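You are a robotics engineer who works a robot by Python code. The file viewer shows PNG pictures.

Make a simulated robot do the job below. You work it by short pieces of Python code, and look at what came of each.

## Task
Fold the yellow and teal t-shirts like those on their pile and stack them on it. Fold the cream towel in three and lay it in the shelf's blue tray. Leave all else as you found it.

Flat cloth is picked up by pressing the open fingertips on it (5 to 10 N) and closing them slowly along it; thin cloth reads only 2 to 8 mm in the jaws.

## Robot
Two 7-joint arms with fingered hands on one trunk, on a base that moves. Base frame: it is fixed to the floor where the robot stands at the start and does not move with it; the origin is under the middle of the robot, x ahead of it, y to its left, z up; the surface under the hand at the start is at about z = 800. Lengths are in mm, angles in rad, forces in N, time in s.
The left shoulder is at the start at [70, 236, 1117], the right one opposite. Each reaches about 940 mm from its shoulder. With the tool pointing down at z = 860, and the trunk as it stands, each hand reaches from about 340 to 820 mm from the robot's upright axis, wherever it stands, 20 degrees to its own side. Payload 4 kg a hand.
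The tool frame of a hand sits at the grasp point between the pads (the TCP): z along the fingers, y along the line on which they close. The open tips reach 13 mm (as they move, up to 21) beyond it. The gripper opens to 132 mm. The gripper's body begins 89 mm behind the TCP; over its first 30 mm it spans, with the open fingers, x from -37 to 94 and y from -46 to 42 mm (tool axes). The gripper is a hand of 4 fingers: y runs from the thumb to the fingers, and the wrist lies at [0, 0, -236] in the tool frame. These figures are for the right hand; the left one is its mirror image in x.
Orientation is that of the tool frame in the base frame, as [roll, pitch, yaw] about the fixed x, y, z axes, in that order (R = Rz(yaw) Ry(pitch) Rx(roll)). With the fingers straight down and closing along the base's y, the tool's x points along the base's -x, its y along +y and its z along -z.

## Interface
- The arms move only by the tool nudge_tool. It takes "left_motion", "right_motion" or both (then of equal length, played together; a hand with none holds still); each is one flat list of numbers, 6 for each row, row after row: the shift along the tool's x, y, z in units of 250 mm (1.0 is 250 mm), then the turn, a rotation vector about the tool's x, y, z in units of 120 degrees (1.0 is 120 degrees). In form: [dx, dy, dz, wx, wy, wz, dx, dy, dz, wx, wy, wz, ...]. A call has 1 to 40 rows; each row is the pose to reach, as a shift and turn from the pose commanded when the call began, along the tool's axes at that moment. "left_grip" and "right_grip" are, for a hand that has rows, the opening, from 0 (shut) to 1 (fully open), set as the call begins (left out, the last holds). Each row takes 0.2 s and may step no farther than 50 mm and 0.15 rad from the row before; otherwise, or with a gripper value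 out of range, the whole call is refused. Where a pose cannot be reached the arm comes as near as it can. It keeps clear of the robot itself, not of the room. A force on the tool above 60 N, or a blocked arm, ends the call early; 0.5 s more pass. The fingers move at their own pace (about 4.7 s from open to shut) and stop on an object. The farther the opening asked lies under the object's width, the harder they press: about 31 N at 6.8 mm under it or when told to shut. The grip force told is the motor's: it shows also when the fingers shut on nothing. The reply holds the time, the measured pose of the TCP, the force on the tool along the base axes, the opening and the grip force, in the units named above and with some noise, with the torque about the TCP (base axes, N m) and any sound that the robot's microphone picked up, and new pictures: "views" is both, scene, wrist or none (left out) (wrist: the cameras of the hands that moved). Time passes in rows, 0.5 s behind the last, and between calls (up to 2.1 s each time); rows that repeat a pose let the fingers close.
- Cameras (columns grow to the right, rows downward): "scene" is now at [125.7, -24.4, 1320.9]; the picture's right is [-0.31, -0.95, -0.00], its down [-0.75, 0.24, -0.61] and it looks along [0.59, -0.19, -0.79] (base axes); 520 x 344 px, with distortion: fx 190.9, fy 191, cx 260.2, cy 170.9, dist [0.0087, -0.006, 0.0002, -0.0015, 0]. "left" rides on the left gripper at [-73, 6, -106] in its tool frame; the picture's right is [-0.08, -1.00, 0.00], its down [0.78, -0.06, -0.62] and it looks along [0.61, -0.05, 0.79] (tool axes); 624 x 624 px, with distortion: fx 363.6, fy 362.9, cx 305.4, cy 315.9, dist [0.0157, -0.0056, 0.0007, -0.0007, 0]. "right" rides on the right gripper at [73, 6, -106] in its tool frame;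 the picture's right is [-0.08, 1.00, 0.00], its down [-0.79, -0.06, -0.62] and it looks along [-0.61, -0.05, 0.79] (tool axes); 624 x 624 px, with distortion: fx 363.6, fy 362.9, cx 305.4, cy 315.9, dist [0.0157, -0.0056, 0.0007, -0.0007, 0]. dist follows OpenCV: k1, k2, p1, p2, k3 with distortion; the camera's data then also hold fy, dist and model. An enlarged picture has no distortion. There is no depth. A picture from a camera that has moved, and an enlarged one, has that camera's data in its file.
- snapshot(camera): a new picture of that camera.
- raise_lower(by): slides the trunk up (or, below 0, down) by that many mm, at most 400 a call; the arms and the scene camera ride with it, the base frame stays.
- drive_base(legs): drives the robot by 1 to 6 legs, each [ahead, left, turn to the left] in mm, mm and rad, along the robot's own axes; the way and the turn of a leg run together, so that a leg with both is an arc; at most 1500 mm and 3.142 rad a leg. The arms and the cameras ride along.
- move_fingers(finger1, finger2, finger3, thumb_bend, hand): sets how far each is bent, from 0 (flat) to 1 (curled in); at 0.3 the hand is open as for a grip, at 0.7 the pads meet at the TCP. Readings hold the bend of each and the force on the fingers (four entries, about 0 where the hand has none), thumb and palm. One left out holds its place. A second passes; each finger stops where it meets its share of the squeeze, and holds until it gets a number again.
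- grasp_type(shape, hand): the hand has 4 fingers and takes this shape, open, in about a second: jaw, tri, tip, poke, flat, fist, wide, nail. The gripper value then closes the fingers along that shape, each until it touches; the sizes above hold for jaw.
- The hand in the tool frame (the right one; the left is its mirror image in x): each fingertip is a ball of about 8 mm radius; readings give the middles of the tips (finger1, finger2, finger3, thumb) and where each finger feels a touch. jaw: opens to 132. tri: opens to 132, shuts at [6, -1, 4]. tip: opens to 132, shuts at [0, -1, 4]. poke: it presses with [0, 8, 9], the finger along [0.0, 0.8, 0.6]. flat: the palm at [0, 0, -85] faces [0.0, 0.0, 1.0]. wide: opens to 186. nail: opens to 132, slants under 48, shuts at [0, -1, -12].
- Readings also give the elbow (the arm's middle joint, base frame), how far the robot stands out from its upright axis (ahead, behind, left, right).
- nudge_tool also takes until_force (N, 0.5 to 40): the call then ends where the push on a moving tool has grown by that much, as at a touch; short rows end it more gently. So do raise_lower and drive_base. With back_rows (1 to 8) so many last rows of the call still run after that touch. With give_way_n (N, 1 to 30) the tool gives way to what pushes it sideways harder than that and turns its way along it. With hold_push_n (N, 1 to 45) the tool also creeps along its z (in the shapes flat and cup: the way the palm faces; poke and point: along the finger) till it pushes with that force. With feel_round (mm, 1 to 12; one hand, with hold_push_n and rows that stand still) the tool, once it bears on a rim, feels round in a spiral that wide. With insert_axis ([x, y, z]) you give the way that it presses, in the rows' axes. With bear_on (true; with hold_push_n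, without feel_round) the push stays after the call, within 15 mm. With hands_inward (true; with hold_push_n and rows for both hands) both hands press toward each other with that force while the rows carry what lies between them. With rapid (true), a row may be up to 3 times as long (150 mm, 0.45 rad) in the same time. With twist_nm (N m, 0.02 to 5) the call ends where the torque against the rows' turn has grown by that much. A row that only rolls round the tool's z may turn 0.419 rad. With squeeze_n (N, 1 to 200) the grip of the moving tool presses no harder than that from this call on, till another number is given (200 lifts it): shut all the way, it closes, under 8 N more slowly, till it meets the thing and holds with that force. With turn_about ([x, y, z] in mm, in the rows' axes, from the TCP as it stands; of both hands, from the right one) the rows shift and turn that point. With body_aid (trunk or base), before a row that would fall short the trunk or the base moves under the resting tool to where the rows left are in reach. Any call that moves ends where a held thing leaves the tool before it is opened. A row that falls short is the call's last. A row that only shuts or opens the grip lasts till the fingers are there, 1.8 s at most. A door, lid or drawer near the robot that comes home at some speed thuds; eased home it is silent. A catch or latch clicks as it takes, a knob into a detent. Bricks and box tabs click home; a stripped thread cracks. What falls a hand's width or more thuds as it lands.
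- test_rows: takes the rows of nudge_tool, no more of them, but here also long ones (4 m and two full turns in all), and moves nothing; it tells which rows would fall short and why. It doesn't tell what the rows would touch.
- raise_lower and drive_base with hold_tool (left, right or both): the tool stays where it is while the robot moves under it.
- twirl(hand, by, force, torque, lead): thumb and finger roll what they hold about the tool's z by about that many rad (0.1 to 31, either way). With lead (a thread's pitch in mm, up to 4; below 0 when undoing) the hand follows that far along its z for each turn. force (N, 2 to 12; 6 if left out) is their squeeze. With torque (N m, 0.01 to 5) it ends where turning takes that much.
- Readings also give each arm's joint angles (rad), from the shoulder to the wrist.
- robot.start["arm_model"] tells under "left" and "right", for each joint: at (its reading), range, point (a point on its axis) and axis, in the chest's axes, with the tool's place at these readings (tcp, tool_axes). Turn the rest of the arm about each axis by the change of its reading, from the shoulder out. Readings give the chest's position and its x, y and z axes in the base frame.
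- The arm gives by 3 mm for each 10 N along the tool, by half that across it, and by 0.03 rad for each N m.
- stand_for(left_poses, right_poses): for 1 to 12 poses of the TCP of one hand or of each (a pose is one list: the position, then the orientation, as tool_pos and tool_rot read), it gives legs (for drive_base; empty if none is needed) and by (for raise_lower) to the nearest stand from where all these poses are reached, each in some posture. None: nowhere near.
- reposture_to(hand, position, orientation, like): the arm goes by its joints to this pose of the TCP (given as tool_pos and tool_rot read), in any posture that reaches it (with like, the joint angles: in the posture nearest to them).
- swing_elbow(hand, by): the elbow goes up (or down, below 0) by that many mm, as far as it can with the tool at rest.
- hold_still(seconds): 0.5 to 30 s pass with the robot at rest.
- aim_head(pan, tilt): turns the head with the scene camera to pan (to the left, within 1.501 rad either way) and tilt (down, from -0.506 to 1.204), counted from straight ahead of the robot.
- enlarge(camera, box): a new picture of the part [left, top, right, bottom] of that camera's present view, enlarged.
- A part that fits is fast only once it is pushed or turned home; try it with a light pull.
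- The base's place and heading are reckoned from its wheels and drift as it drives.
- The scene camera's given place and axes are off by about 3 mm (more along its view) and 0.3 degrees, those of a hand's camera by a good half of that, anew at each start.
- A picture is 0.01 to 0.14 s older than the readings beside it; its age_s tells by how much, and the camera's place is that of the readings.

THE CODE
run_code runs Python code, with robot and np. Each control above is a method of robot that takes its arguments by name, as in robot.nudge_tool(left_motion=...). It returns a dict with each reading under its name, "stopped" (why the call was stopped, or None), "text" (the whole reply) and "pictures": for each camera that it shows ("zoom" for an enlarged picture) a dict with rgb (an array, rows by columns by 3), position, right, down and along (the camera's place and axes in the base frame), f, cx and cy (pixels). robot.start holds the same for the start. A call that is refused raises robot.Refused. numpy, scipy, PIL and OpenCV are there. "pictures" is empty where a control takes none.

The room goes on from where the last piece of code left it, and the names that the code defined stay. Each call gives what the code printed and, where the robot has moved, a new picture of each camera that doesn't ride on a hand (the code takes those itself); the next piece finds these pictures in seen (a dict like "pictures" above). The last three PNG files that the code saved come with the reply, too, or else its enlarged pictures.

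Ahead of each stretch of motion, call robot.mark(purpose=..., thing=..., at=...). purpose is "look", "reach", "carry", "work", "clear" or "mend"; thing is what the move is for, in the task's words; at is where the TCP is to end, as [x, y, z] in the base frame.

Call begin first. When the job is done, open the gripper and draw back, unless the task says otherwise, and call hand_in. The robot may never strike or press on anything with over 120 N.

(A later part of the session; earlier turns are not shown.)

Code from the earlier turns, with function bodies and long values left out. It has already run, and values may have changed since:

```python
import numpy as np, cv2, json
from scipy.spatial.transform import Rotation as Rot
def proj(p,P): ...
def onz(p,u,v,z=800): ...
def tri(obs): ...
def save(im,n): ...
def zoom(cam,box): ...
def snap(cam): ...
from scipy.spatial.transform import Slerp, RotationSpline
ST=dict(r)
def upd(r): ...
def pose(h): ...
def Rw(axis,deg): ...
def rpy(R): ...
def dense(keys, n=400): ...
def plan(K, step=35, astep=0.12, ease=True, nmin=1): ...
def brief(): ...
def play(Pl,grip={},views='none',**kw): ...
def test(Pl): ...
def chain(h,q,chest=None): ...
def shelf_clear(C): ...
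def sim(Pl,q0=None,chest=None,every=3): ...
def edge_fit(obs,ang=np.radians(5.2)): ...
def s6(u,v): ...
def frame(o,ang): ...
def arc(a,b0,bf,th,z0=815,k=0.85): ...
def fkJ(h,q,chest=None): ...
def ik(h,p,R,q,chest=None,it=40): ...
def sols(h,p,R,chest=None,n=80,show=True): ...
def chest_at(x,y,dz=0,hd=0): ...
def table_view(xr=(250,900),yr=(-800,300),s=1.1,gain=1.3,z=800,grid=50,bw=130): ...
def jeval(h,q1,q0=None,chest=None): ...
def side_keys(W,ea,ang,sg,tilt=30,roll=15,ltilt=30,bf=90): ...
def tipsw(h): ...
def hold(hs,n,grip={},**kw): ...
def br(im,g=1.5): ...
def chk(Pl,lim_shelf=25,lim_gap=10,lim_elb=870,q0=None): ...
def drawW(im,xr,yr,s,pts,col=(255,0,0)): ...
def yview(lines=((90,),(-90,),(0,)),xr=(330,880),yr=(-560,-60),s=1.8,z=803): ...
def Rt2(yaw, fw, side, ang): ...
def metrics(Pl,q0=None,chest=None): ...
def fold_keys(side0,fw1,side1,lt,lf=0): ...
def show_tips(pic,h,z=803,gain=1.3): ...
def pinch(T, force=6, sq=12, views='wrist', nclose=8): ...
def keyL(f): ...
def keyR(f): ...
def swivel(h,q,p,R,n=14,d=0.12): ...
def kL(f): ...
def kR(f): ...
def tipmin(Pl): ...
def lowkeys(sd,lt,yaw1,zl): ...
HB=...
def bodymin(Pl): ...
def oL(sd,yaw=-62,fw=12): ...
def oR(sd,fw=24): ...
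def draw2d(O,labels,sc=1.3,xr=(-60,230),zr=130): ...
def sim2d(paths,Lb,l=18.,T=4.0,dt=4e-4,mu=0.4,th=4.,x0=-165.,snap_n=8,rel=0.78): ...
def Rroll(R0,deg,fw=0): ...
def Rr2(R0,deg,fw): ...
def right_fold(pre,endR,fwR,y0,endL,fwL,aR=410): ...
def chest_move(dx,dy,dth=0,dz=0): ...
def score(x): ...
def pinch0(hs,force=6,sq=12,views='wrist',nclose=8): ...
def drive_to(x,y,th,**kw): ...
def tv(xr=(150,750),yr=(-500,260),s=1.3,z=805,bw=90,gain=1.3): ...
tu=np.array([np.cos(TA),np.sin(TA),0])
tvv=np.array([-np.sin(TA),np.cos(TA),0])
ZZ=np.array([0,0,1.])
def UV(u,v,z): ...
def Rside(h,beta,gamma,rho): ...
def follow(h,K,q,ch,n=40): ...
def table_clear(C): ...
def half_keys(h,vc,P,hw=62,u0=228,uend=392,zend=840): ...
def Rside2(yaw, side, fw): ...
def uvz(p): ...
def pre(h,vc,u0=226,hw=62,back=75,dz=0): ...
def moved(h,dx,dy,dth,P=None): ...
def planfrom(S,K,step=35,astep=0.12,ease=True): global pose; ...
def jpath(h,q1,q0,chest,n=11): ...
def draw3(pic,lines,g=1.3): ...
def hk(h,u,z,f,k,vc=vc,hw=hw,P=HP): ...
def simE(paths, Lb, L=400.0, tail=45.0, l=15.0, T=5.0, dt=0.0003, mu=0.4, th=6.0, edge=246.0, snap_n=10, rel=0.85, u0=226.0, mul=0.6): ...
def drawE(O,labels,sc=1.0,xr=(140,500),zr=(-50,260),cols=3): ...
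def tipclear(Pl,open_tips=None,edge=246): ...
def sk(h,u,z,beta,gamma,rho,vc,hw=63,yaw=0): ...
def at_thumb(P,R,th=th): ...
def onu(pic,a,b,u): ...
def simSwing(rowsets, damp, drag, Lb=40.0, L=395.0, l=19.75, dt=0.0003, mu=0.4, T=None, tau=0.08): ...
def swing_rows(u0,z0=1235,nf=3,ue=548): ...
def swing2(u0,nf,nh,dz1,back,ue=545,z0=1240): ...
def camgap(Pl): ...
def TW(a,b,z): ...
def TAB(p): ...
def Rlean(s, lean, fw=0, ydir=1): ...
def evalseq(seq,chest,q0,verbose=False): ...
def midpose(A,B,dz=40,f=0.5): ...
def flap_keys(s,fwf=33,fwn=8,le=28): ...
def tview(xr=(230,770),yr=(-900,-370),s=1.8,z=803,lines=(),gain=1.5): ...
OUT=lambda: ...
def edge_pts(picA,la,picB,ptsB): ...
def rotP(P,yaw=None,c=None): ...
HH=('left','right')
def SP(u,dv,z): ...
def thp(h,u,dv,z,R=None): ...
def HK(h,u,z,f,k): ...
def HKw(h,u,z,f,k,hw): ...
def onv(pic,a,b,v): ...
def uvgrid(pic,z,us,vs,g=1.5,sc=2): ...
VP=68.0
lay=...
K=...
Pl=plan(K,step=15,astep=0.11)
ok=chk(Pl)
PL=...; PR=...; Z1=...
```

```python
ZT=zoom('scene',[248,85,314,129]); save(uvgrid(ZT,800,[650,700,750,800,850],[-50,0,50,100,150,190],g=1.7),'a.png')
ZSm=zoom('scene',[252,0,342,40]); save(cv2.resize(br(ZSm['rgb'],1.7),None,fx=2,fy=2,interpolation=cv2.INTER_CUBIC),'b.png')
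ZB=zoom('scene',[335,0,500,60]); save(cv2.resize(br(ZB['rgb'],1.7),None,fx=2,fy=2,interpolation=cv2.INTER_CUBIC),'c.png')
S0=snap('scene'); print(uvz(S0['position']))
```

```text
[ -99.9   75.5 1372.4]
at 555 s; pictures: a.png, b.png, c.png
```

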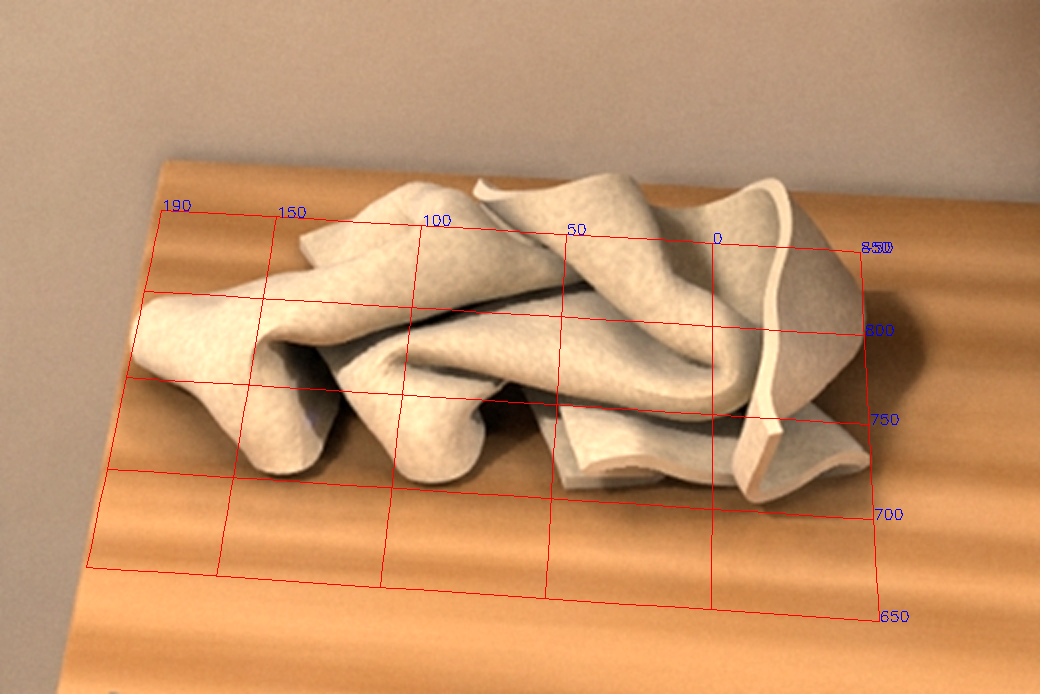

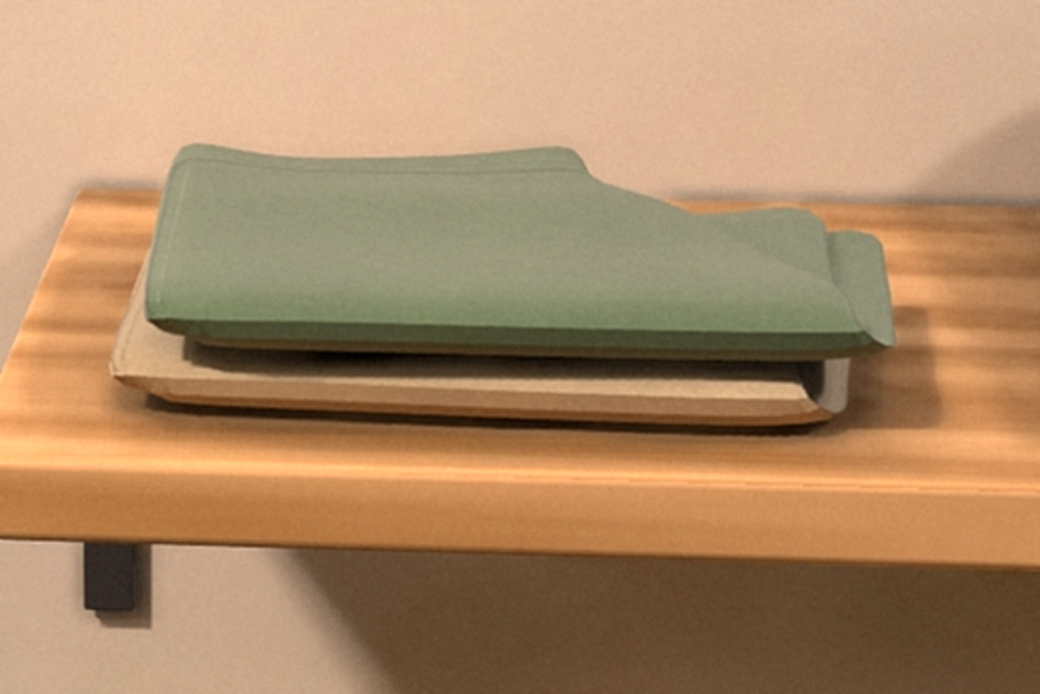

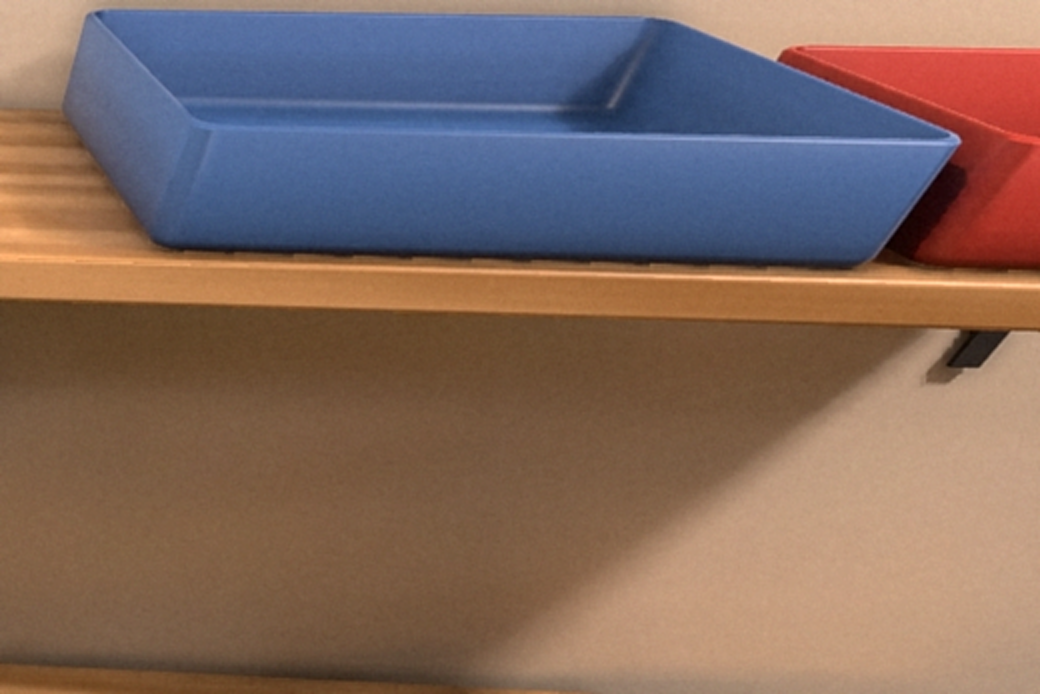

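```python
ZR=zoom('right',[345,340,455,450]); ZL=zoom('left',[160,330,270,440])
save(br(ZR['rgb'],1.6),'b.png'); save(br(ZL['rgb'],1.4),'c.png')
save(cv2.resize(br(ZT['rgb'],1.5),None,fx=2.5,fy=2.5,interpolation=cv2.INTER_CUBIC),'a.png')
print(ST['stands out'])
```

```text
[550.0, 290.0, 630.0, 620.0]
at 555 s; pictures: b.png, c.png, a.png
```

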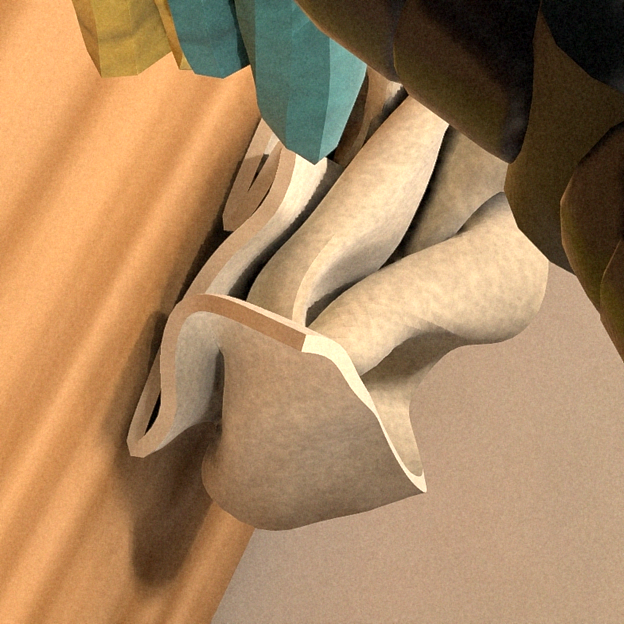

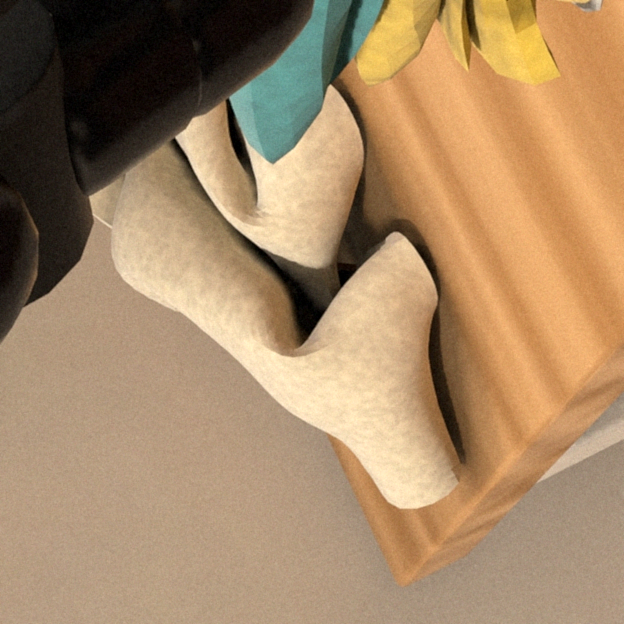

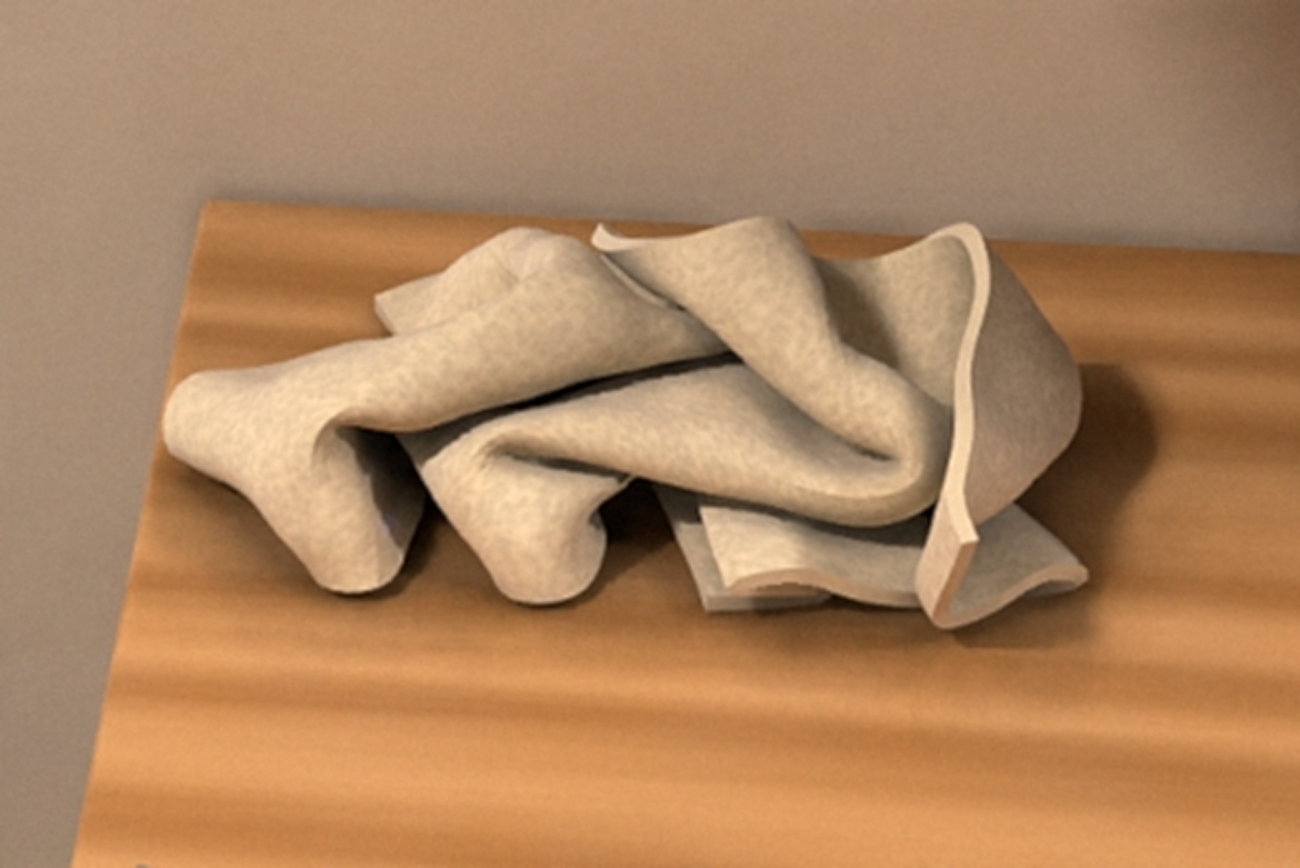

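```python
s=2.5
pts=dict(A=[(ZT,975/s,541/s),(ZR,304,350)],A2=[(ZT,960/s,541/s),(ZR,306,335)],bend=[(ZT,943/s,622/s),(ZR,185,305)],rfold=[(ZT,1085/s,574/s),(ZR,138,452)],back=[(ZT,972/s,228/s),(ZR,424,488)],hair=[(ZT,830/s,602/s),(ZR,235,228)],bulge=[(ZT,1080/s,400/s),(ZR,250,527)],roll=[(ZT,900/s,458/s),(ZR,310,310)])
TP={}
for n,obs in pts.items():
    X,e=tri(obs); TP[n]=X; print(n,uvz(X),np.round(e,1))
print('AD edge',[uvz(p) for p in edge_pts(ZT,[(962/s,520/s),(962/s,380/s)],ZR,[(320,342),(345,365),(370,405),(395,450)])])
print('B',uvz(onz(ZT,705/s,609/s,801)),uvz(onz(ZT,655/s,487/s,803)))
```

```text
A [667.6 -12.  850.1] [1.2 1.2]
A2 [668.5  -8.5 848.9] [1.5 1.5]
bend [686.2 -10.  814. ] [1.3 1.3]
rfold [710.9 -44.8 812.8] [1.7 1.7]
back [770.7  -9.2 868.2] [1.8 1.8]
hair [693.8  16.6 813.2] [0.2 0.2]
bulge [752.7 -41.7 835.2] [0.7 0.7]
roll [713.9   6.4 837.4] [4.7 4.7]
AD edge [array([660.6,  -9.4, 853.5]), array([673.3,  -8.9, 857.8]), array([701.4,  -8.8, 860.5]), array([737.1,  -8.7, 863. ])]
B [705.   46.3 801. ] [752.9  61.  803. ]
at 555 s; pictures: none, as the robot has not moved
```

```python
def Rfw(h,az,pitch,roll=0):
    # fingers point forward (az to the left of the table's u), pitched down; closing across; camera below
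    a,p=np.radians(az),np.radians(pitch); f=(np.cos(a)*tu+np.sin(a)*tvv)*np.cos(p)-ZZ*np.sin(p)
    y=(-np.sin(a)*tu+np.cos(a)*tvv)*(1 if h=='right' else -1)
    if abs(roll)>1e-6: y=Rw(f,roll)@y
    return np.array([np.cross(y,f),y,f]).T
def bodypts(h,P):
    s=1 if h=='right' else -1
    B=np.vstack([HB,[[s*x,y,z] for x in(52,94) for y in(-12,24) for z in(-92,-122)],[[46*np.cos(a),46*np.sin(a),z] for a in np.linspace(0,2*np.pi,8,endpoint=False) for z in(-140,-190,-240)],np.array(ST[h+'_fingertips'])])
    return B@P[1].T+P[0]
PILE=dict(u=(270,508),v=(-36,170),z=892)
def boxd(X,B=PILE):
    u,v=X@tu,X@tvv
    return np.sqrt(np.maximum(0,np.maximum(B['u'][0]-u,u-B['u'][1]))**2+np.maximum(0,np.maximum(B['v'][0]-v,v-B['v'][1]))**2+np.maximum(0,X[:,2]-B['z'])**2).min()
def pileclear(Pl): return {h:round(float(min(boxd(bodypts(h,P)) for P in L))) for h,L in Pl.items()}
GA=(UV(688,-10,841),Rfw('right',12,47))
bx,by,bh=ST['robot x, y, heading']
K={'left':[(UV(215,290,990),Rside('left',35,-30,10))],'right':[(UV(300,-100,975),Slerp([0,1],Rot.from_matrix([pose('right')[1],GA[1]]))(0.35).as_matrix())]}
P0=plan(K); m,q=metrics(P0); print(m,{h:np.round(q[h],2) for h in q},pileclear(P0))
for ub,vb in [(-60,-120),(-90,-80),(-40,-160)]:
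    B=UV(ub,vb,0); d=(B[0]-bx,B[1]-by); ch=chest_move(*d)
    S={'right':moved('right',*d,0,P0['right'][-1])}
    P1=planfrom(S,{'right':[(UV(590,-90,975),Rfw('right',22,47,-15)),(GA[0]+UV(-32,-4,70),GA[1]),GA]})
    m,q1=metrics(P1,q,ch); print((ub,vb),m,np.round(q1['right'],2),pileclear(P1),uvz(chain('right',q1['right'],ch)[9]))
```

```text
{'gap': 350, 'shelf': 326, 'elb': 1034, 'err': 0} {'left': array([ 0.33,  1.9 , -0.64,  2.42, -0.12,  0.23,  1.6 ]), 'right': array([ 0.89,  1.03, -0.55,  2.18, -1.36, -0.09,  1.15])} {'left': 58, 'right': 50}
(-60, -120) {'gap': 184, 'shelf': 71, 'elb': 1066, 'err': 0} [ 1.35 -0.   -1.49  1.04 -0.86 -0.72  0.5 ] {'right': 17} [ 351.  -318.7 1093.9]
(-90, -80) {'gap': 234, 'shelf': 77, 'elb': 1066, 'err': 0} [ 1.31  0.07 -1.4   1.   -0.81 -0.7   0.34] {'right': 17} [ 319.9 -302.2 1082.8]
(-40, -160) {'gap': 141, 'shelf': 69, 'elb': 1066, 'err': 0} [ 1.39 -0.1  -1.57  0.99 -0.89 -0.7   0.62] {'right': 17} [ 368.1 -323.7 1106.2]
at 555 s; pictures: none, as the robot has not moved
```

```python
GA=(UV(688,-10,841),Rfw('right',18,49))
K={'left':[(UV(262,310,995),Rside('left',35,-32,10))],'right':[(UV(310,-105,975),Slerp([0,1],Rot.from_matrix([pose('right')[1],GA[1]]))(0.4).as_matrix())]}
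P0=plan(K); ok=chk(P0); m,q=metrics(P0); print({h:np.round(q[h],2) for h in q},pileclear(P0))
B=UV(-75,-100,0); d=(B[0]-bx,B[1]-by)
sweep={h:[(P0[h][-1][0]+np.r_[d,0]*f,P0[h][-1][1]) for f in np.linspace(0,1,10)] for h in HH}; print(pileclear(sweep))
if ok and min(pileclear(P0).values())>20 and min(pileclear(sweep).values())>25:
    robot.mark(purpose='reach',thing='cream towel, standing corner',at=[float(x) for x in GA[0]])
    r=play(P0)
    if not r['stopped']:
        r=drive_to(B[0],B[1],bh); brief()
        S0=snap('scene'); c=proj(S0,UV(740,60,825)); print(c)
        ZT=zoom('scene',[c[0]-45,c[1]-30,c[0]+45,c[1]+30]); save(cv2.resize(br(ZT['rgb'],1.5),None,fx=2.5,fy=2.5,interpolation=cv2.INTER_CUBIC),'a.png')
        PR=snap('right'); save(br(PR['rgb'],1.4),'c.png'); PL=snap('left'); save(br(PL['rgb'],1.4),'b.png')
```

```text
n 6 {'gap': 352, 'shelf': 315, 'elb': 1034, 'err': 0} OK 
{'left': array([ 0.39,  1.69, -0.49,  2.26, -0.43,  0.29,  1.59]), 'right': array([ 0.92,  1.01, -0.57,  2.13, -1.38, -0.08,  1.05])} {'left': 59, 'right': 50}
{'left': 82, 'right': 99}
drive [ 152.  -167.6    0. ] None [-60.7, -105.1, 0.102] []
left [402. 180. 995.] F [-0.2, -0.7, 0.7] w 40.6 gf 0.0 q [ 0.4   1.72 -0.51  2.28 -0.4   0.29  1.59] elb [-41.1, 479.1, 1210.0]
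right [ 488. -228.  975.] F [-0.1, 0.4, 0.2] w 40.6 gf 0.1 q [ 0.98  1.07 -0.66  2.16 -1.3  -0.06  1.08] elb [225.9, -612.0, 1087.0]
[243.61592404 124.84488562]
at 559 s; pictures: scene, a.png, c.png, b.png
```

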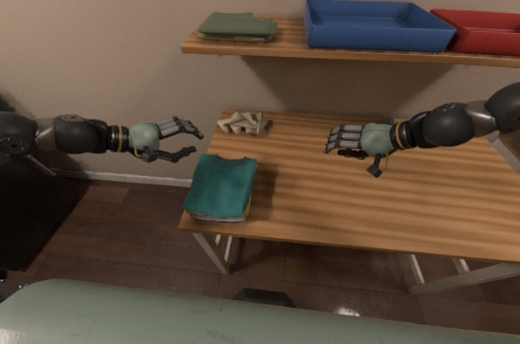

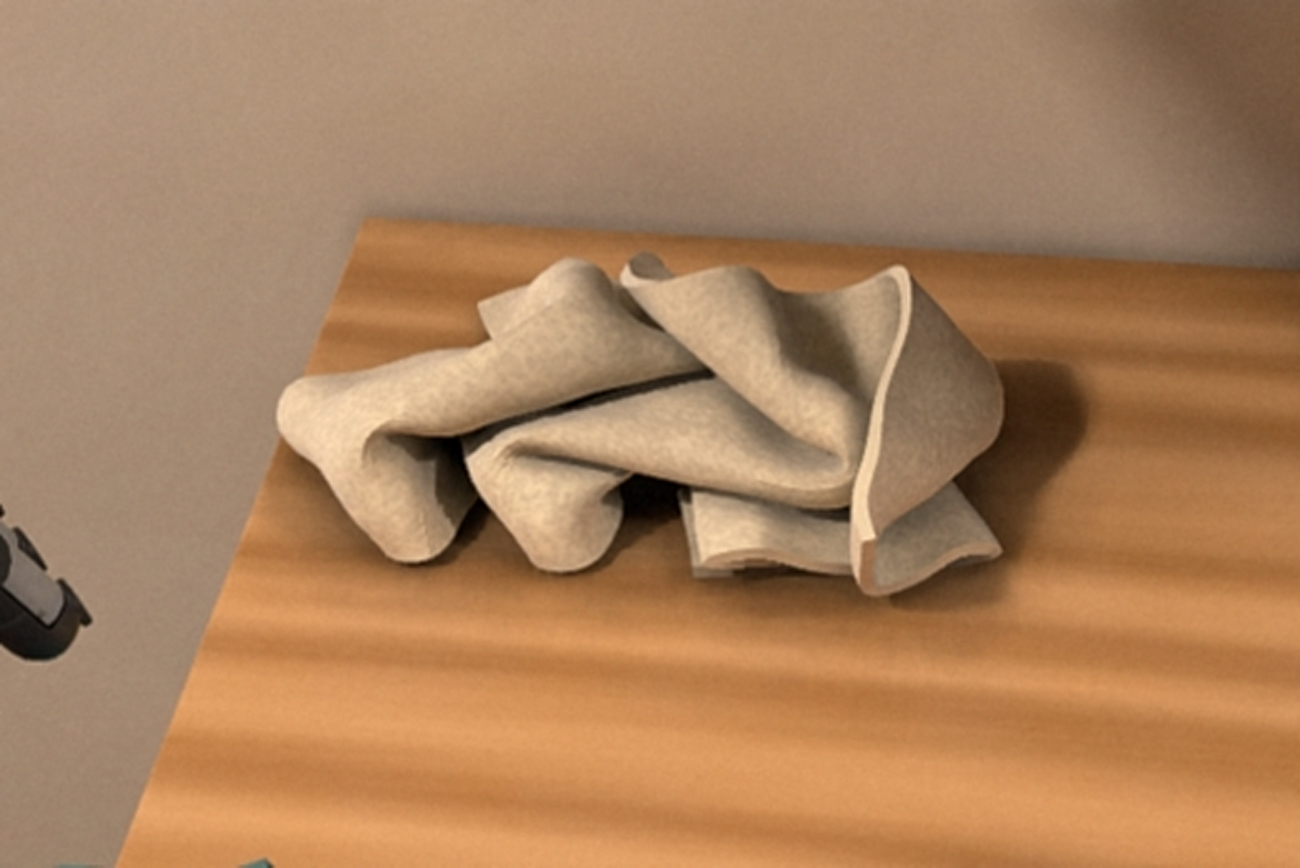

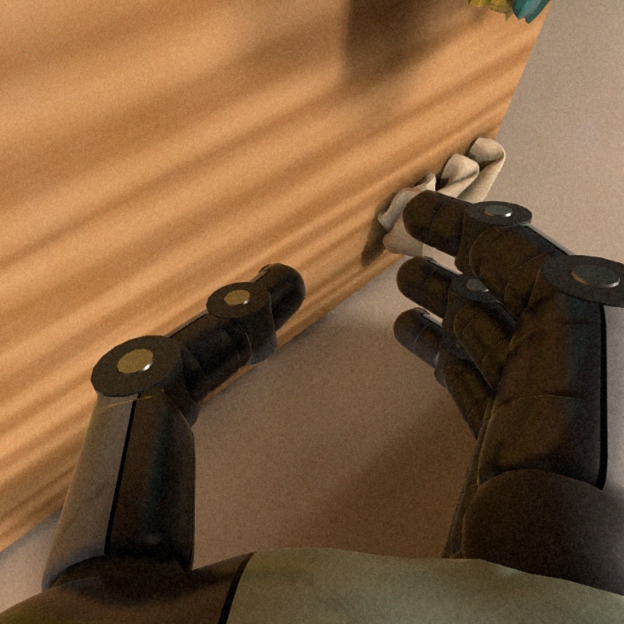

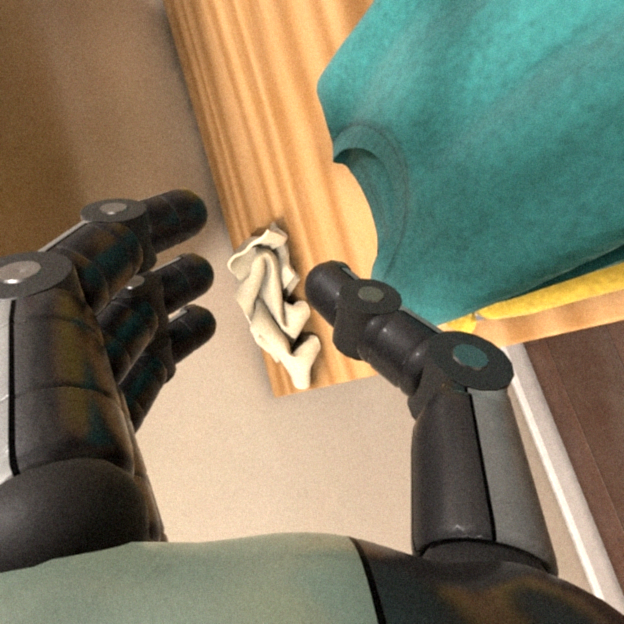

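```python
ZL=zoom('left',[215,215,325,325]); save(br(ZL['rgb'],1.15),'b.png')
ZR=zoom('right',[360,150,470,260]); save(br(ZR['rgb'],1.5),'c.png')
ZB2=zoom('scene',[295,0,460,70]); save(cv2.resize(br(ZB2['rgb'],1.7),None,fx=2,fy=2,interpolation=cv2.INTER_CUBIC),'a.png')
print(proj(ZL,TP['A']),proj(ZR,TP['A']),proj(ZT,TP['A'])*2.5)
```

```text
[282.51269908  35.44099187] [400.87292857 231.20873236] [858.04935112 551.84004004]
at 559 s; pictures: b.png, c.png, a.png
```

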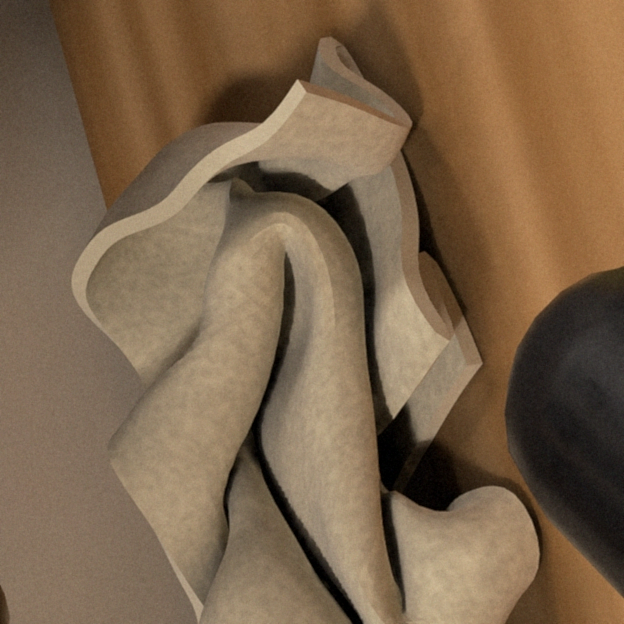

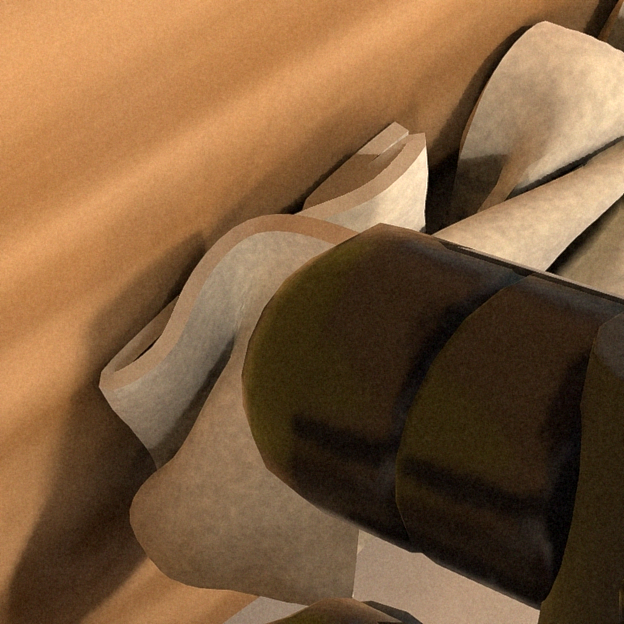

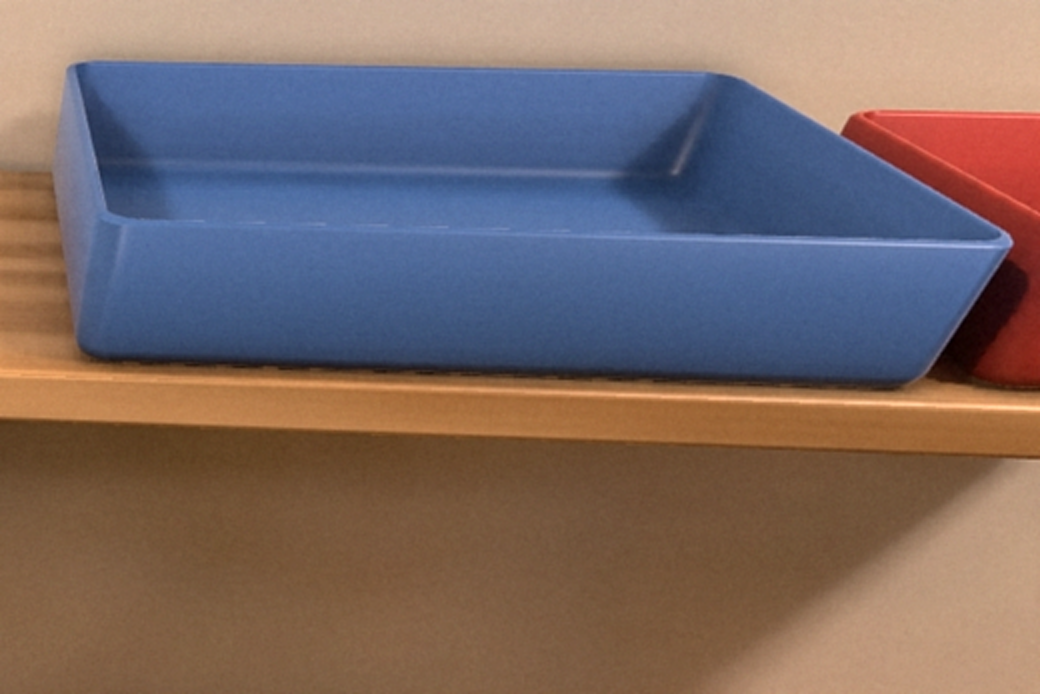

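```python
pts=dict(A=[(ZT,868/s,543/s),(ZL,303,85)],bend=[(ZT,868/s,592/s),(ZL,410,126),(ZR,250,222)],rfold=[(ZT,999/s,549/s),(ZL,328,40),(ZR,102,380)],lfold=[(ZT,703/s,566/s),(ZL,447,337),(ZR,420,136)],B=[(ZT,695/s,576/s),(ZL,481,363),(ZR,397,124)],hair=[(ZL,425,254),(ZR,306,208)],back=[(ZT,900/s,268/s),(ZL,76,288)],rollin=[(ZT,845/s,458/s),(ZL,285,245)])
for n,obs in pts.items():
    X,e=tri(obs); TP[n]=X; print(n,uvz(X),np.round(e,1))
print('AD edge',[uvz(p) for p in edge_pts(ZT,[(862/s,520/s),(880/s,400/s)],ZL,[(285,110),(260,138),(220,158),(180,195)])])
print('roll silhouette',[uvz(onz(ZL,a,b,835)) for a,b in [(270,193),(320,205),(350,245)]])
E=[TP[k] for k in ('A','bend','rfold','lfold','hair','B')]; print([round(float(np.linalg.norm(E[i+1]-E[i]))) for i in range(5)])
```

```text
A [691.3 -11.9 833.7] [0.2 0.2]
bend [700.2  -6.5 805.4] [4.2 3.2 2.5]
rfold [728.8 -43.9 801.9] [4.8 3.  2.7]
lfold [703.2  44.9 809.2] [4.  2.9 2.3]
B [709.7  50.  798.5] [5.  3.7 2.8]
hair [715.2  22.5 800.6] [1.3 1.3]
back [803.8  -9.  850.8] [0.1 0.1]
rollin [753.3   2.8 814.5] [0.2 0.2]
AD edge [array([698.7,  -9.3, 835.9]), array([712.9,  -9. , 836.1]), array([724.2,  -9.5, 841.5]), array([744.8,  -9.3, 843.7])]
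roll silhouette [array([717.2,   3. , 835. ]), array([696.7,  15. , 835. ]), array([689.,  28., 835.])]
[30, 47, 93, 27, 28]
at 559 s; pictures: none, as the robot has not moved
```

```python
GA=(UV(700,-10,834),Rfw('right',18,49))
K={'right':[(UV(575,-120,965),Rfw('right',32,48,-25)),(UV(655,-24,915),GA[1])]}
Pl=plan(K); ok=chk(Pl); print(pileclear(Pl),bodymin(Pl))
if ok and min(pileclear(Pl).values())>20:
    r=upd(robot.move_fingers(finger1=.48,finger2=.56,finger3=.48,thumb_bend=.52,hand='right'))
    r=play(Pl); brief(); print(ST['right_fingertips'])
    PR=snap('right'); save(draw3(PR,[([UV(682,-11,840)],(255,0,0))],1.4),'c.png')
    c=proj(PR,UV(700,0,825)); ZR2=zoom('right',[c[0]-110,c[1]-110,c[0]+110,c[1]+110]); save(br(ZR2['rgb'],1.4),'b.png')
```

```text
n 18 {'gap': 225, 'shelf': 66, 'elb': 1083, 'err': 0} OK 
{'right': 35} {'right': 923}
left [402. 181. 994.] F [-0.1, -0.6, 0.8] w 40.6 gf 0.1 q [ 0.4   1.72 -0.51  2.28 -0.4   0.28  1.6 ] elb [-42.0, 479.0, 1211.0]
right [654.  36. 915.] F [-0.4, 0.4, 0.5] w 71.0 gf 0.1 q [ 1.39  0.15 -1.3   1.28 -1.13 -0.7   0.52] elb [375.0, -319.9, 1115.0]
[[23.0, 44.0, 5.2], [-0.5, 30.7, 4.5], [-23.3, 43.9, 6.0], [0.4, -39.3, 4.1]]
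at 565 s; pictures: scene, c.png, b.png
```

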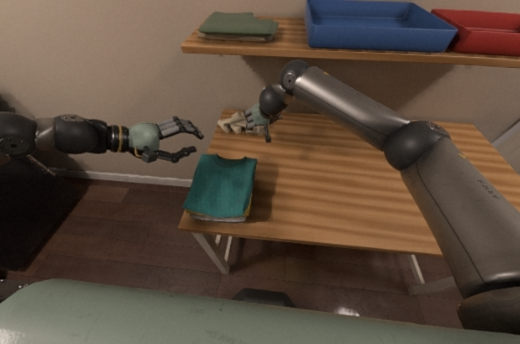

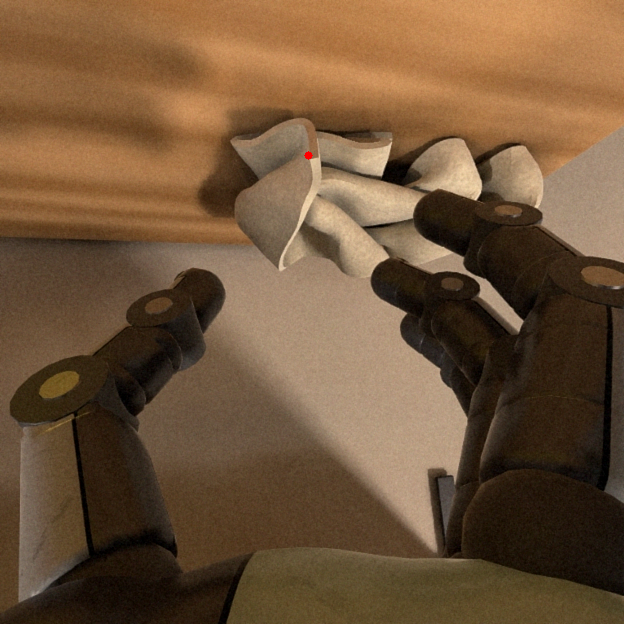

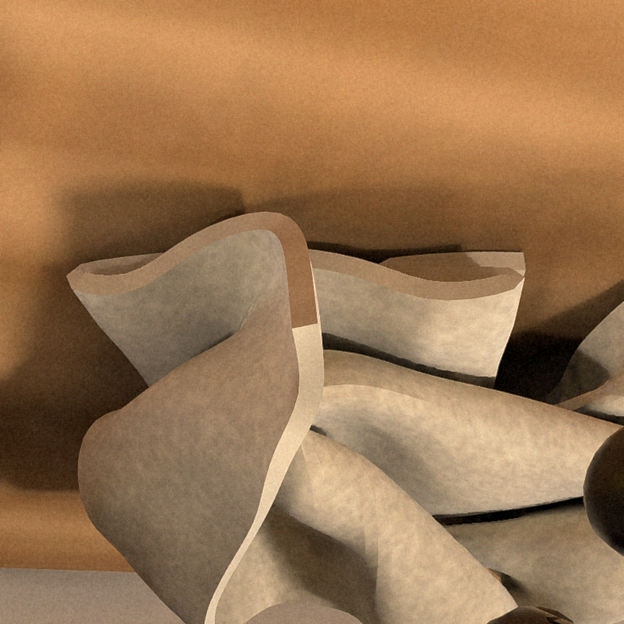

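```python
for n,obs in dict(A_RS=[(ZR2,305,326),(ZT,868/s,543/s)],A_RL=[(ZR2,305,326),(ZL,303,85)],A3=[(ZR2,305,326),(ZL,303,85),(ZT,868/s,543/s)],rfold_RR=[(ZR2,68,277),(ZR,102,380)],rfold_RL=[(ZR2,68,277),(ZL,328,40)],B_RR=[(ZR2,525,254),(ZR,397,124)],B_RL=[(ZR2,525,254),(ZL,481,363)],lfold_RR=[(ZR2,523,276),(ZR,420,136)],bend_RR=[(ZR2,272,220),(ZR,255,222)],back_RL=[(PR,281,268),(ZL,76,288)]).items():
    X,e=tri(obs); TP[n]=X; print(n,uvz(X),np.round(e,1))
print(uvz(PR['position']))
```

```text
A_RS [662.  -15.1 857. ] [1.1 1.1]
A_RL [682.8  -7.5 839.9] [0.7 0.7]
A3 [684.9  -9.5 838.6] [2.7 1.  3.3]
rfold_RR [725.1 -43.8 805.2] [0.3 0.3]
rfold_RL [733.6 -43.4 798.2] [0.9 0.9]
B_RR [705.8  49.2 801.8] [0.7 0.7]
B_RL [710.5  52.8 796.2] [0.6 0.6]
lfold_RR [700.8  45.1 811.3] [0.7 0.7]
bend_RR [693.9  -9.  811.7] [0. 0.]
back_RL [788.9  -3.8 858.4] [1.1 1.1]
[534.3 -56.6 947.8]
at 565 s; pictures: none, as the robot has not moved
```

```python
print('ridge',uvz(tri([(ZR2,335,390),(ZL,290,220)])[0]))
R=GA[1]; GA=(UV(699,-9,834)-6*R[:,1]-4.5*R[:,2],R); print(uvz(GA[0]))
K={'right':[(GA[0]+UV(-16,-3,30),R),GA]}
Pl=plan(K,step=16); ok=chk(Pl); print(pileclear(Pl),bodymin(Pl),tipmin(Pl))
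if ok and min(pileclear(Pl).values())>15:
    r=play(Pl); brief(); print([uvz(t) for t in tipsw('right')])
    PR=snap('right'); save(br(PR['rgb'],1.4),'c.png')
    c=proj(snap('left'),UV(705,0,828)); ZL2=zoom('left',[c[0]-55,c[1]-55,c[0]+55,c[1]+55]); save(br(ZL2['rgb'],1.4),'b.png')
```

```text
ridge [717.9   9.6 830.5]
[698.  -15.6 837.4]
n 8 {'gap': 224, 'shelf': 62, 'elb': 1088, 'err': 0} OK 
{'right': 24} {'right': 845} {'right': 810}
left [402. 180. 994.] F [-0.2, -0.7, 0.8] w 40.6 gf 0.1 q [ 0.4   1.72 -0.51  2.28 -0.4   0.28  1.6 ] elb [-42.0, 479.0, 1211.0]
right [698.  49. 838.] F [-0.5, 0.6, 0.2] w 71.0 gf 0.2 q [ 1.32  0.07 -1.41  1.   -0.83 -0.62  0.28] elb [366.8, -292.1, 1086.0]
[array([672.4,  22.9, 818.7]), array([692.9,  15.5, 834.7]), array([706. ,  33.6, 848.7]), array([713.7, -51.3, 834.3])]
at 567 s; pictures: scene, c.png, b.png
```

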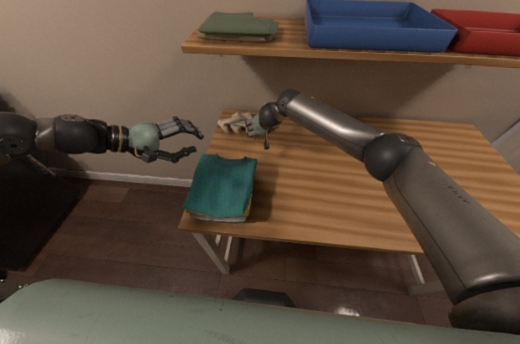

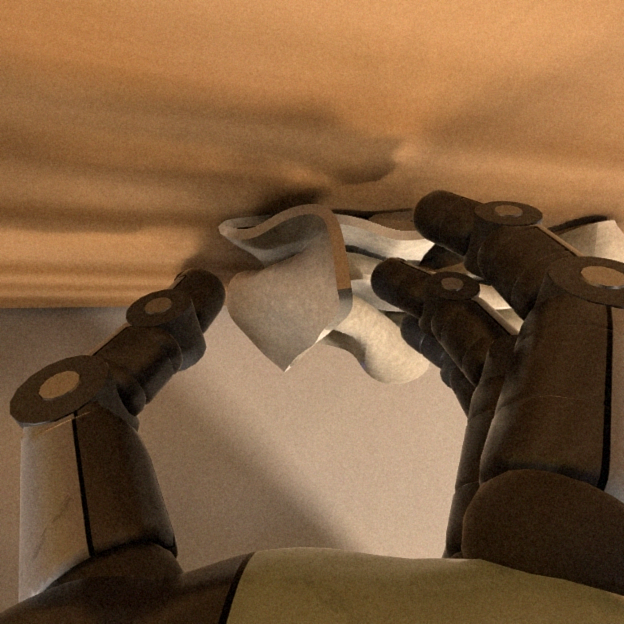

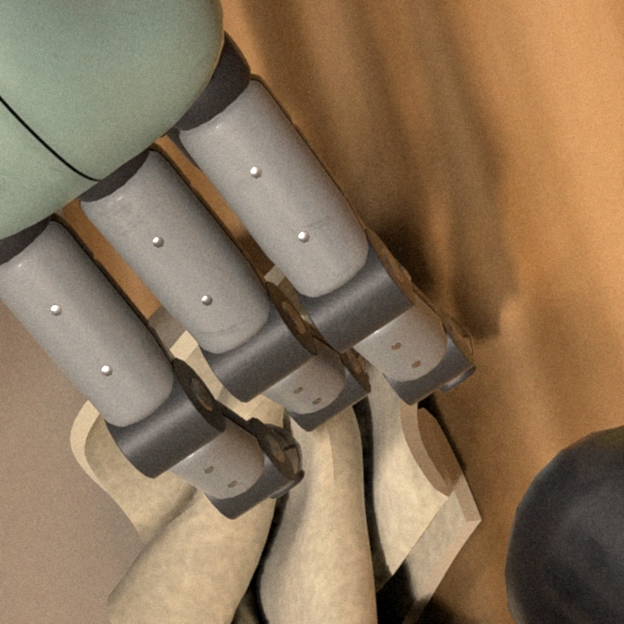

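```python
X,e=tri([(ZR2,305,326),(PR,345,289)]); p,R=pose('right'); print('A',uvz(X),e,'tool',np.round(R.T@(X-p),1))
X2,e=tri([(ZR2,280,222),(PR,320,210)]); print('bend',uvz(X2),e,'tool',np.round(R.T@(X2-p),1))
X3,e=tri([(ZR2,310,395),(PR,343,315)]); print('AD',uvz(X3),e,'tool',np.round(R.T@(X3-p),1))
```

```text
A [681.8  -7.2 841.2] [0.6379220554266276, 0.6379220554267528] tool [  8.4  12.5 -12. ]
bend [706.3  -4.2 801.6] [0.4784417738117975, 0.4784417738118132] tool [16.3  7.7 33.7]
AD [692.5  -3.9 847.3] [0.24323566663072502, 0.24323566663069396] tool [-4.  12.4 -9.2]
at 567 s; pictures: none, as the robot has not moved
```

```python
GA2=(p+R@np.array([-2.5,2,6.5]),R)
r=play(plan({'right':[GA2]},step=4))
robot.mark(purpose='work',thing='cream towel, spread',at=[float(x) for x in UV(480,-330,1100)])
r=upd(robot.move_fingers(finger2=.60,thumb_bend=.76,hand='right')); print(r['stopped'],r['right_bend'])
r=upd(robot.move_fingers(finger2=.78,thumb_bend=.78,hand='right')); print(r['stopped'],r['right_bend'])
r=upd(robot.hold_still(seconds=0.6)); print(r['right_bend'],r['right_fingertips'],r['right_finger forces'])
PR=snap('right'); save(br(PR['rgb'],1.4),'c.png'); save(br(zoom('right',[230,190,430,390])['rgb'],1.6),'b.png')
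```

```text
None [0.48, 0.6, 0.49, 0.67]
None [0.48, 0.64, 0.49, 0.75]
[0.48, 0.64, 0.49, 0.75] [[23.0, 44.0, 5.2], [-0.1, 17.8, 3.0], [-23.3, 43.9, 6.0], [0.0, -1.8, -1.5]] [0.0, 0.0, 0.0, 0.1, 0.0, 0.0]
at 571 s; pictures: scene, c.png, b.png
```

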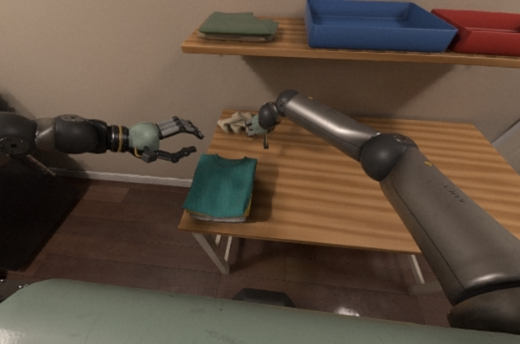

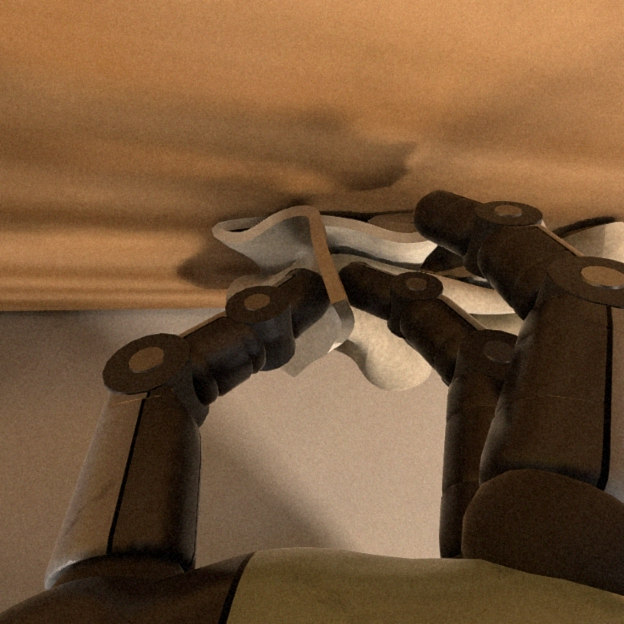

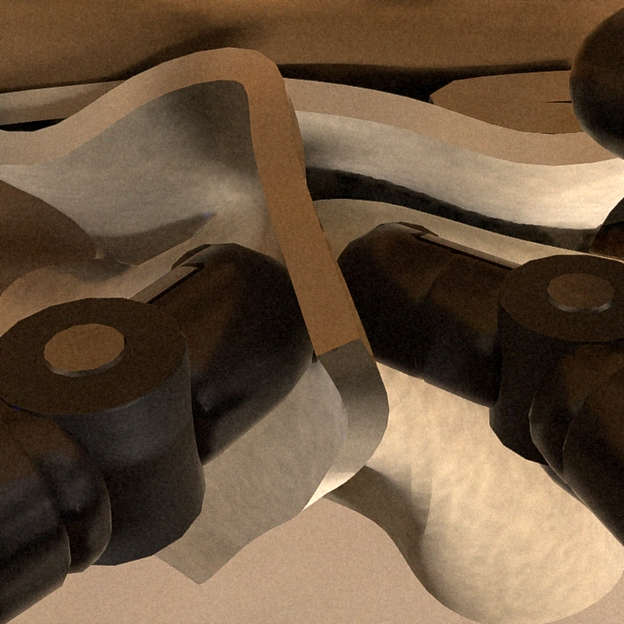

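```python
RF=Rside('right',22,-28,72)
sl=Slerp([0,1],Rot.from_matrix([pose('right')[1],RF])); print(np.degrees(Rot.from_matrix(pose('right')[1].T@RF).magnitude()))
K={'right':[(UV(690,-35,880),sl(0.08).as_matrix()),(UV(650,-115,940),sl(0.4).as_matrix()),(UV(590,-205,990),sl(0.75).as_matrix())]}
Pl=plan(K,step=30); ok=chk(Pl); print(pileclear(Pl),bodymin(Pl)); sim(Pl)
sh=min(shelf_clear(bodypts('right',P))+45 for P in Pl['right']); print('shelf',sh)
if ok and min(pileclear(Pl).values())>15 and sh>30:
    r=play(Pl); brief(); print(ST['right_bend'])
    PR=snap('right'); save(br(PR['rgb'],1.4),'c.png'); PL=snap('left'); save(br(PL['rgb'],1.3),'b.png')
    ZS=zoom('scene',[200,70,350,170]); save(cv2.resize(br(ZS['rgb'],1.6),None,fx=2,fy=2,interpolation=cv2.INTER_CUBIC),'a.png')
```

```text
132.9131302446439
n 17 {'gap': 242, 'shelf': 9, 'elb': 1073, 'err': 0} NOT OK 
{'right': 42} {'right': 856}
0 gap 242 | r err 0 shelf 60 elb [ 367. -284. 1090.] q [ 1.3  0.1 -1.4  1.  -0.9 -0.6  0.3]
3 gap 286 | r err 0 shelf 22 elb [ 372. -320. 1098.] q [ 1.3  0.1 -1.1  1.1 -1.1 -0.6  0.6]
6 gap 330 | r err 0 shelf 10 elb [ 370. -357. 1094.] q [ 1.3  0.2 -1.   1.1 -1.3 -0.5  0.9]
9 gap 361 | r err 0 shelf 11 elb [ 364. -403. 1093.] q [ 1.3  0.4 -0.9  1.2 -1.4 -0.3  1.2]
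12 gap 381 | r err 0 shelf 21 elb [ 347. -456. 1091.] q [ 1.3  0.5 -0.8  1.3 -1.4 -0.1  1.5]
15 gap 381 | r err 0 shelf 41 elb [ 322. -499. 1075.] q [ 1.2  0.7 -0.7  1.5 -1.4  0.   1.7]
16 gap 381 | r err 0 shelf 43 elb [ 319. -502. 1073.] q [ 1.1  0.7 -0.7  1.5 -1.4  0.   1.7]
shelf 0.0
at 571 s; pictures: scene
```

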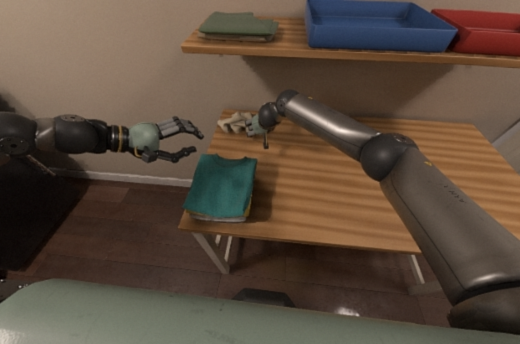

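```python
print(np.degrees(Rot.from_matrix(pose('right')[1].T@Rside('right',72,-49,-90)).magnitude()))
K={'right':[(UV(688,-40,878),Rside('right',66,-44,-78)),(UV(650,-125,925),Rside('right',52,-36,-38)),(UV(585,-215,975),Rside('right',38,-33,10))]}
Pl=plan(K,step=30); ok=chk(Pl); print(pileclear(Pl),bodymin(Pl)); sim(Pl)
sh=min(shelf_clear(bodypts('right',P))+45 for P in Pl['right']); print('shelf',sh)
if ok and min(pileclear(Pl).values())>15 and sh>30:
    r=play(Pl); brief(); print(ST['right_bend'])
    PR=snap('right'); save(br(PR['rgb'],1.4),'c.png'); PL=snap('left'); save(br(PL['rgb'],1.3),'b.png')
    ZS=zoom('scene',[200,70,350,170]); save(cv2.resize(br(ZS['rgb'],1.6),None,fx=2,fy=2,interpolation=cv2.INTER_CUBIC),'a.png')
```

```text
0.25667853810500657
n 15 {'gap': 243, 'shelf': 72, 'elb': 1043, 'err': 0} OK 
{'right': 36} {'right': 851}
0 gap 243 | r err 0 shelf 72 elb [ 368. -298. 1085.] q [ 1.3  0.1 -1.4  1.  -0.8 -0.6  0.3]
3 gap 294 | r err 0 shelf 78 elb [ 360. -386. 1069.] q [ 1.2  0.3 -1.2  1.4 -0.8 -0.6  0.5]
6 gap 346 | r err 0 shelf 99 elb [ 330. -463. 1047.] q [ 1.1  0.6 -1.1  1.6 -0.8 -0.5  0.7]
9 gap 377 | r err 0 shelf 96 elb [ 306. -506. 1043.] q [ 1.   0.7 -0.9  1.7 -0.9 -0.3  1. ]
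12 gap 381 | r err 0 shelf 100 elb [ 275. -547. 1044.] q [ 1.   0.8 -0.8  1.8 -1.  -0.2  1.4]
14 gap 381 | r err 0 shelf 103 elb [ 264. -559. 1044.] q [ 0.9  0.9 -0.7  1.8 -1.  -0.1  1.5]
shelf 85.99443123866477
left [402. 180. 995.] F [-0.1, -0.7, 0.6] w 40.6 gf 0.0 q [ 0.4   1.72 -0.52  2.28 -0.4   0.28  1.59] elb [-42.0, 479.0, 1211.0]
right [ 602. -160.  976.] F [0.0, 0.7, 0.3] w 35.5 gf 0.1 q [ 0.96  0.87 -0.75  1.82 -0.97 -0.12  1.48] elb [264.9, -563.0, 1048.2]
[0.48, 0.64, 0.49, 0.75]
at 575 s; pictures: scene, c.png, b.png, a.png
```

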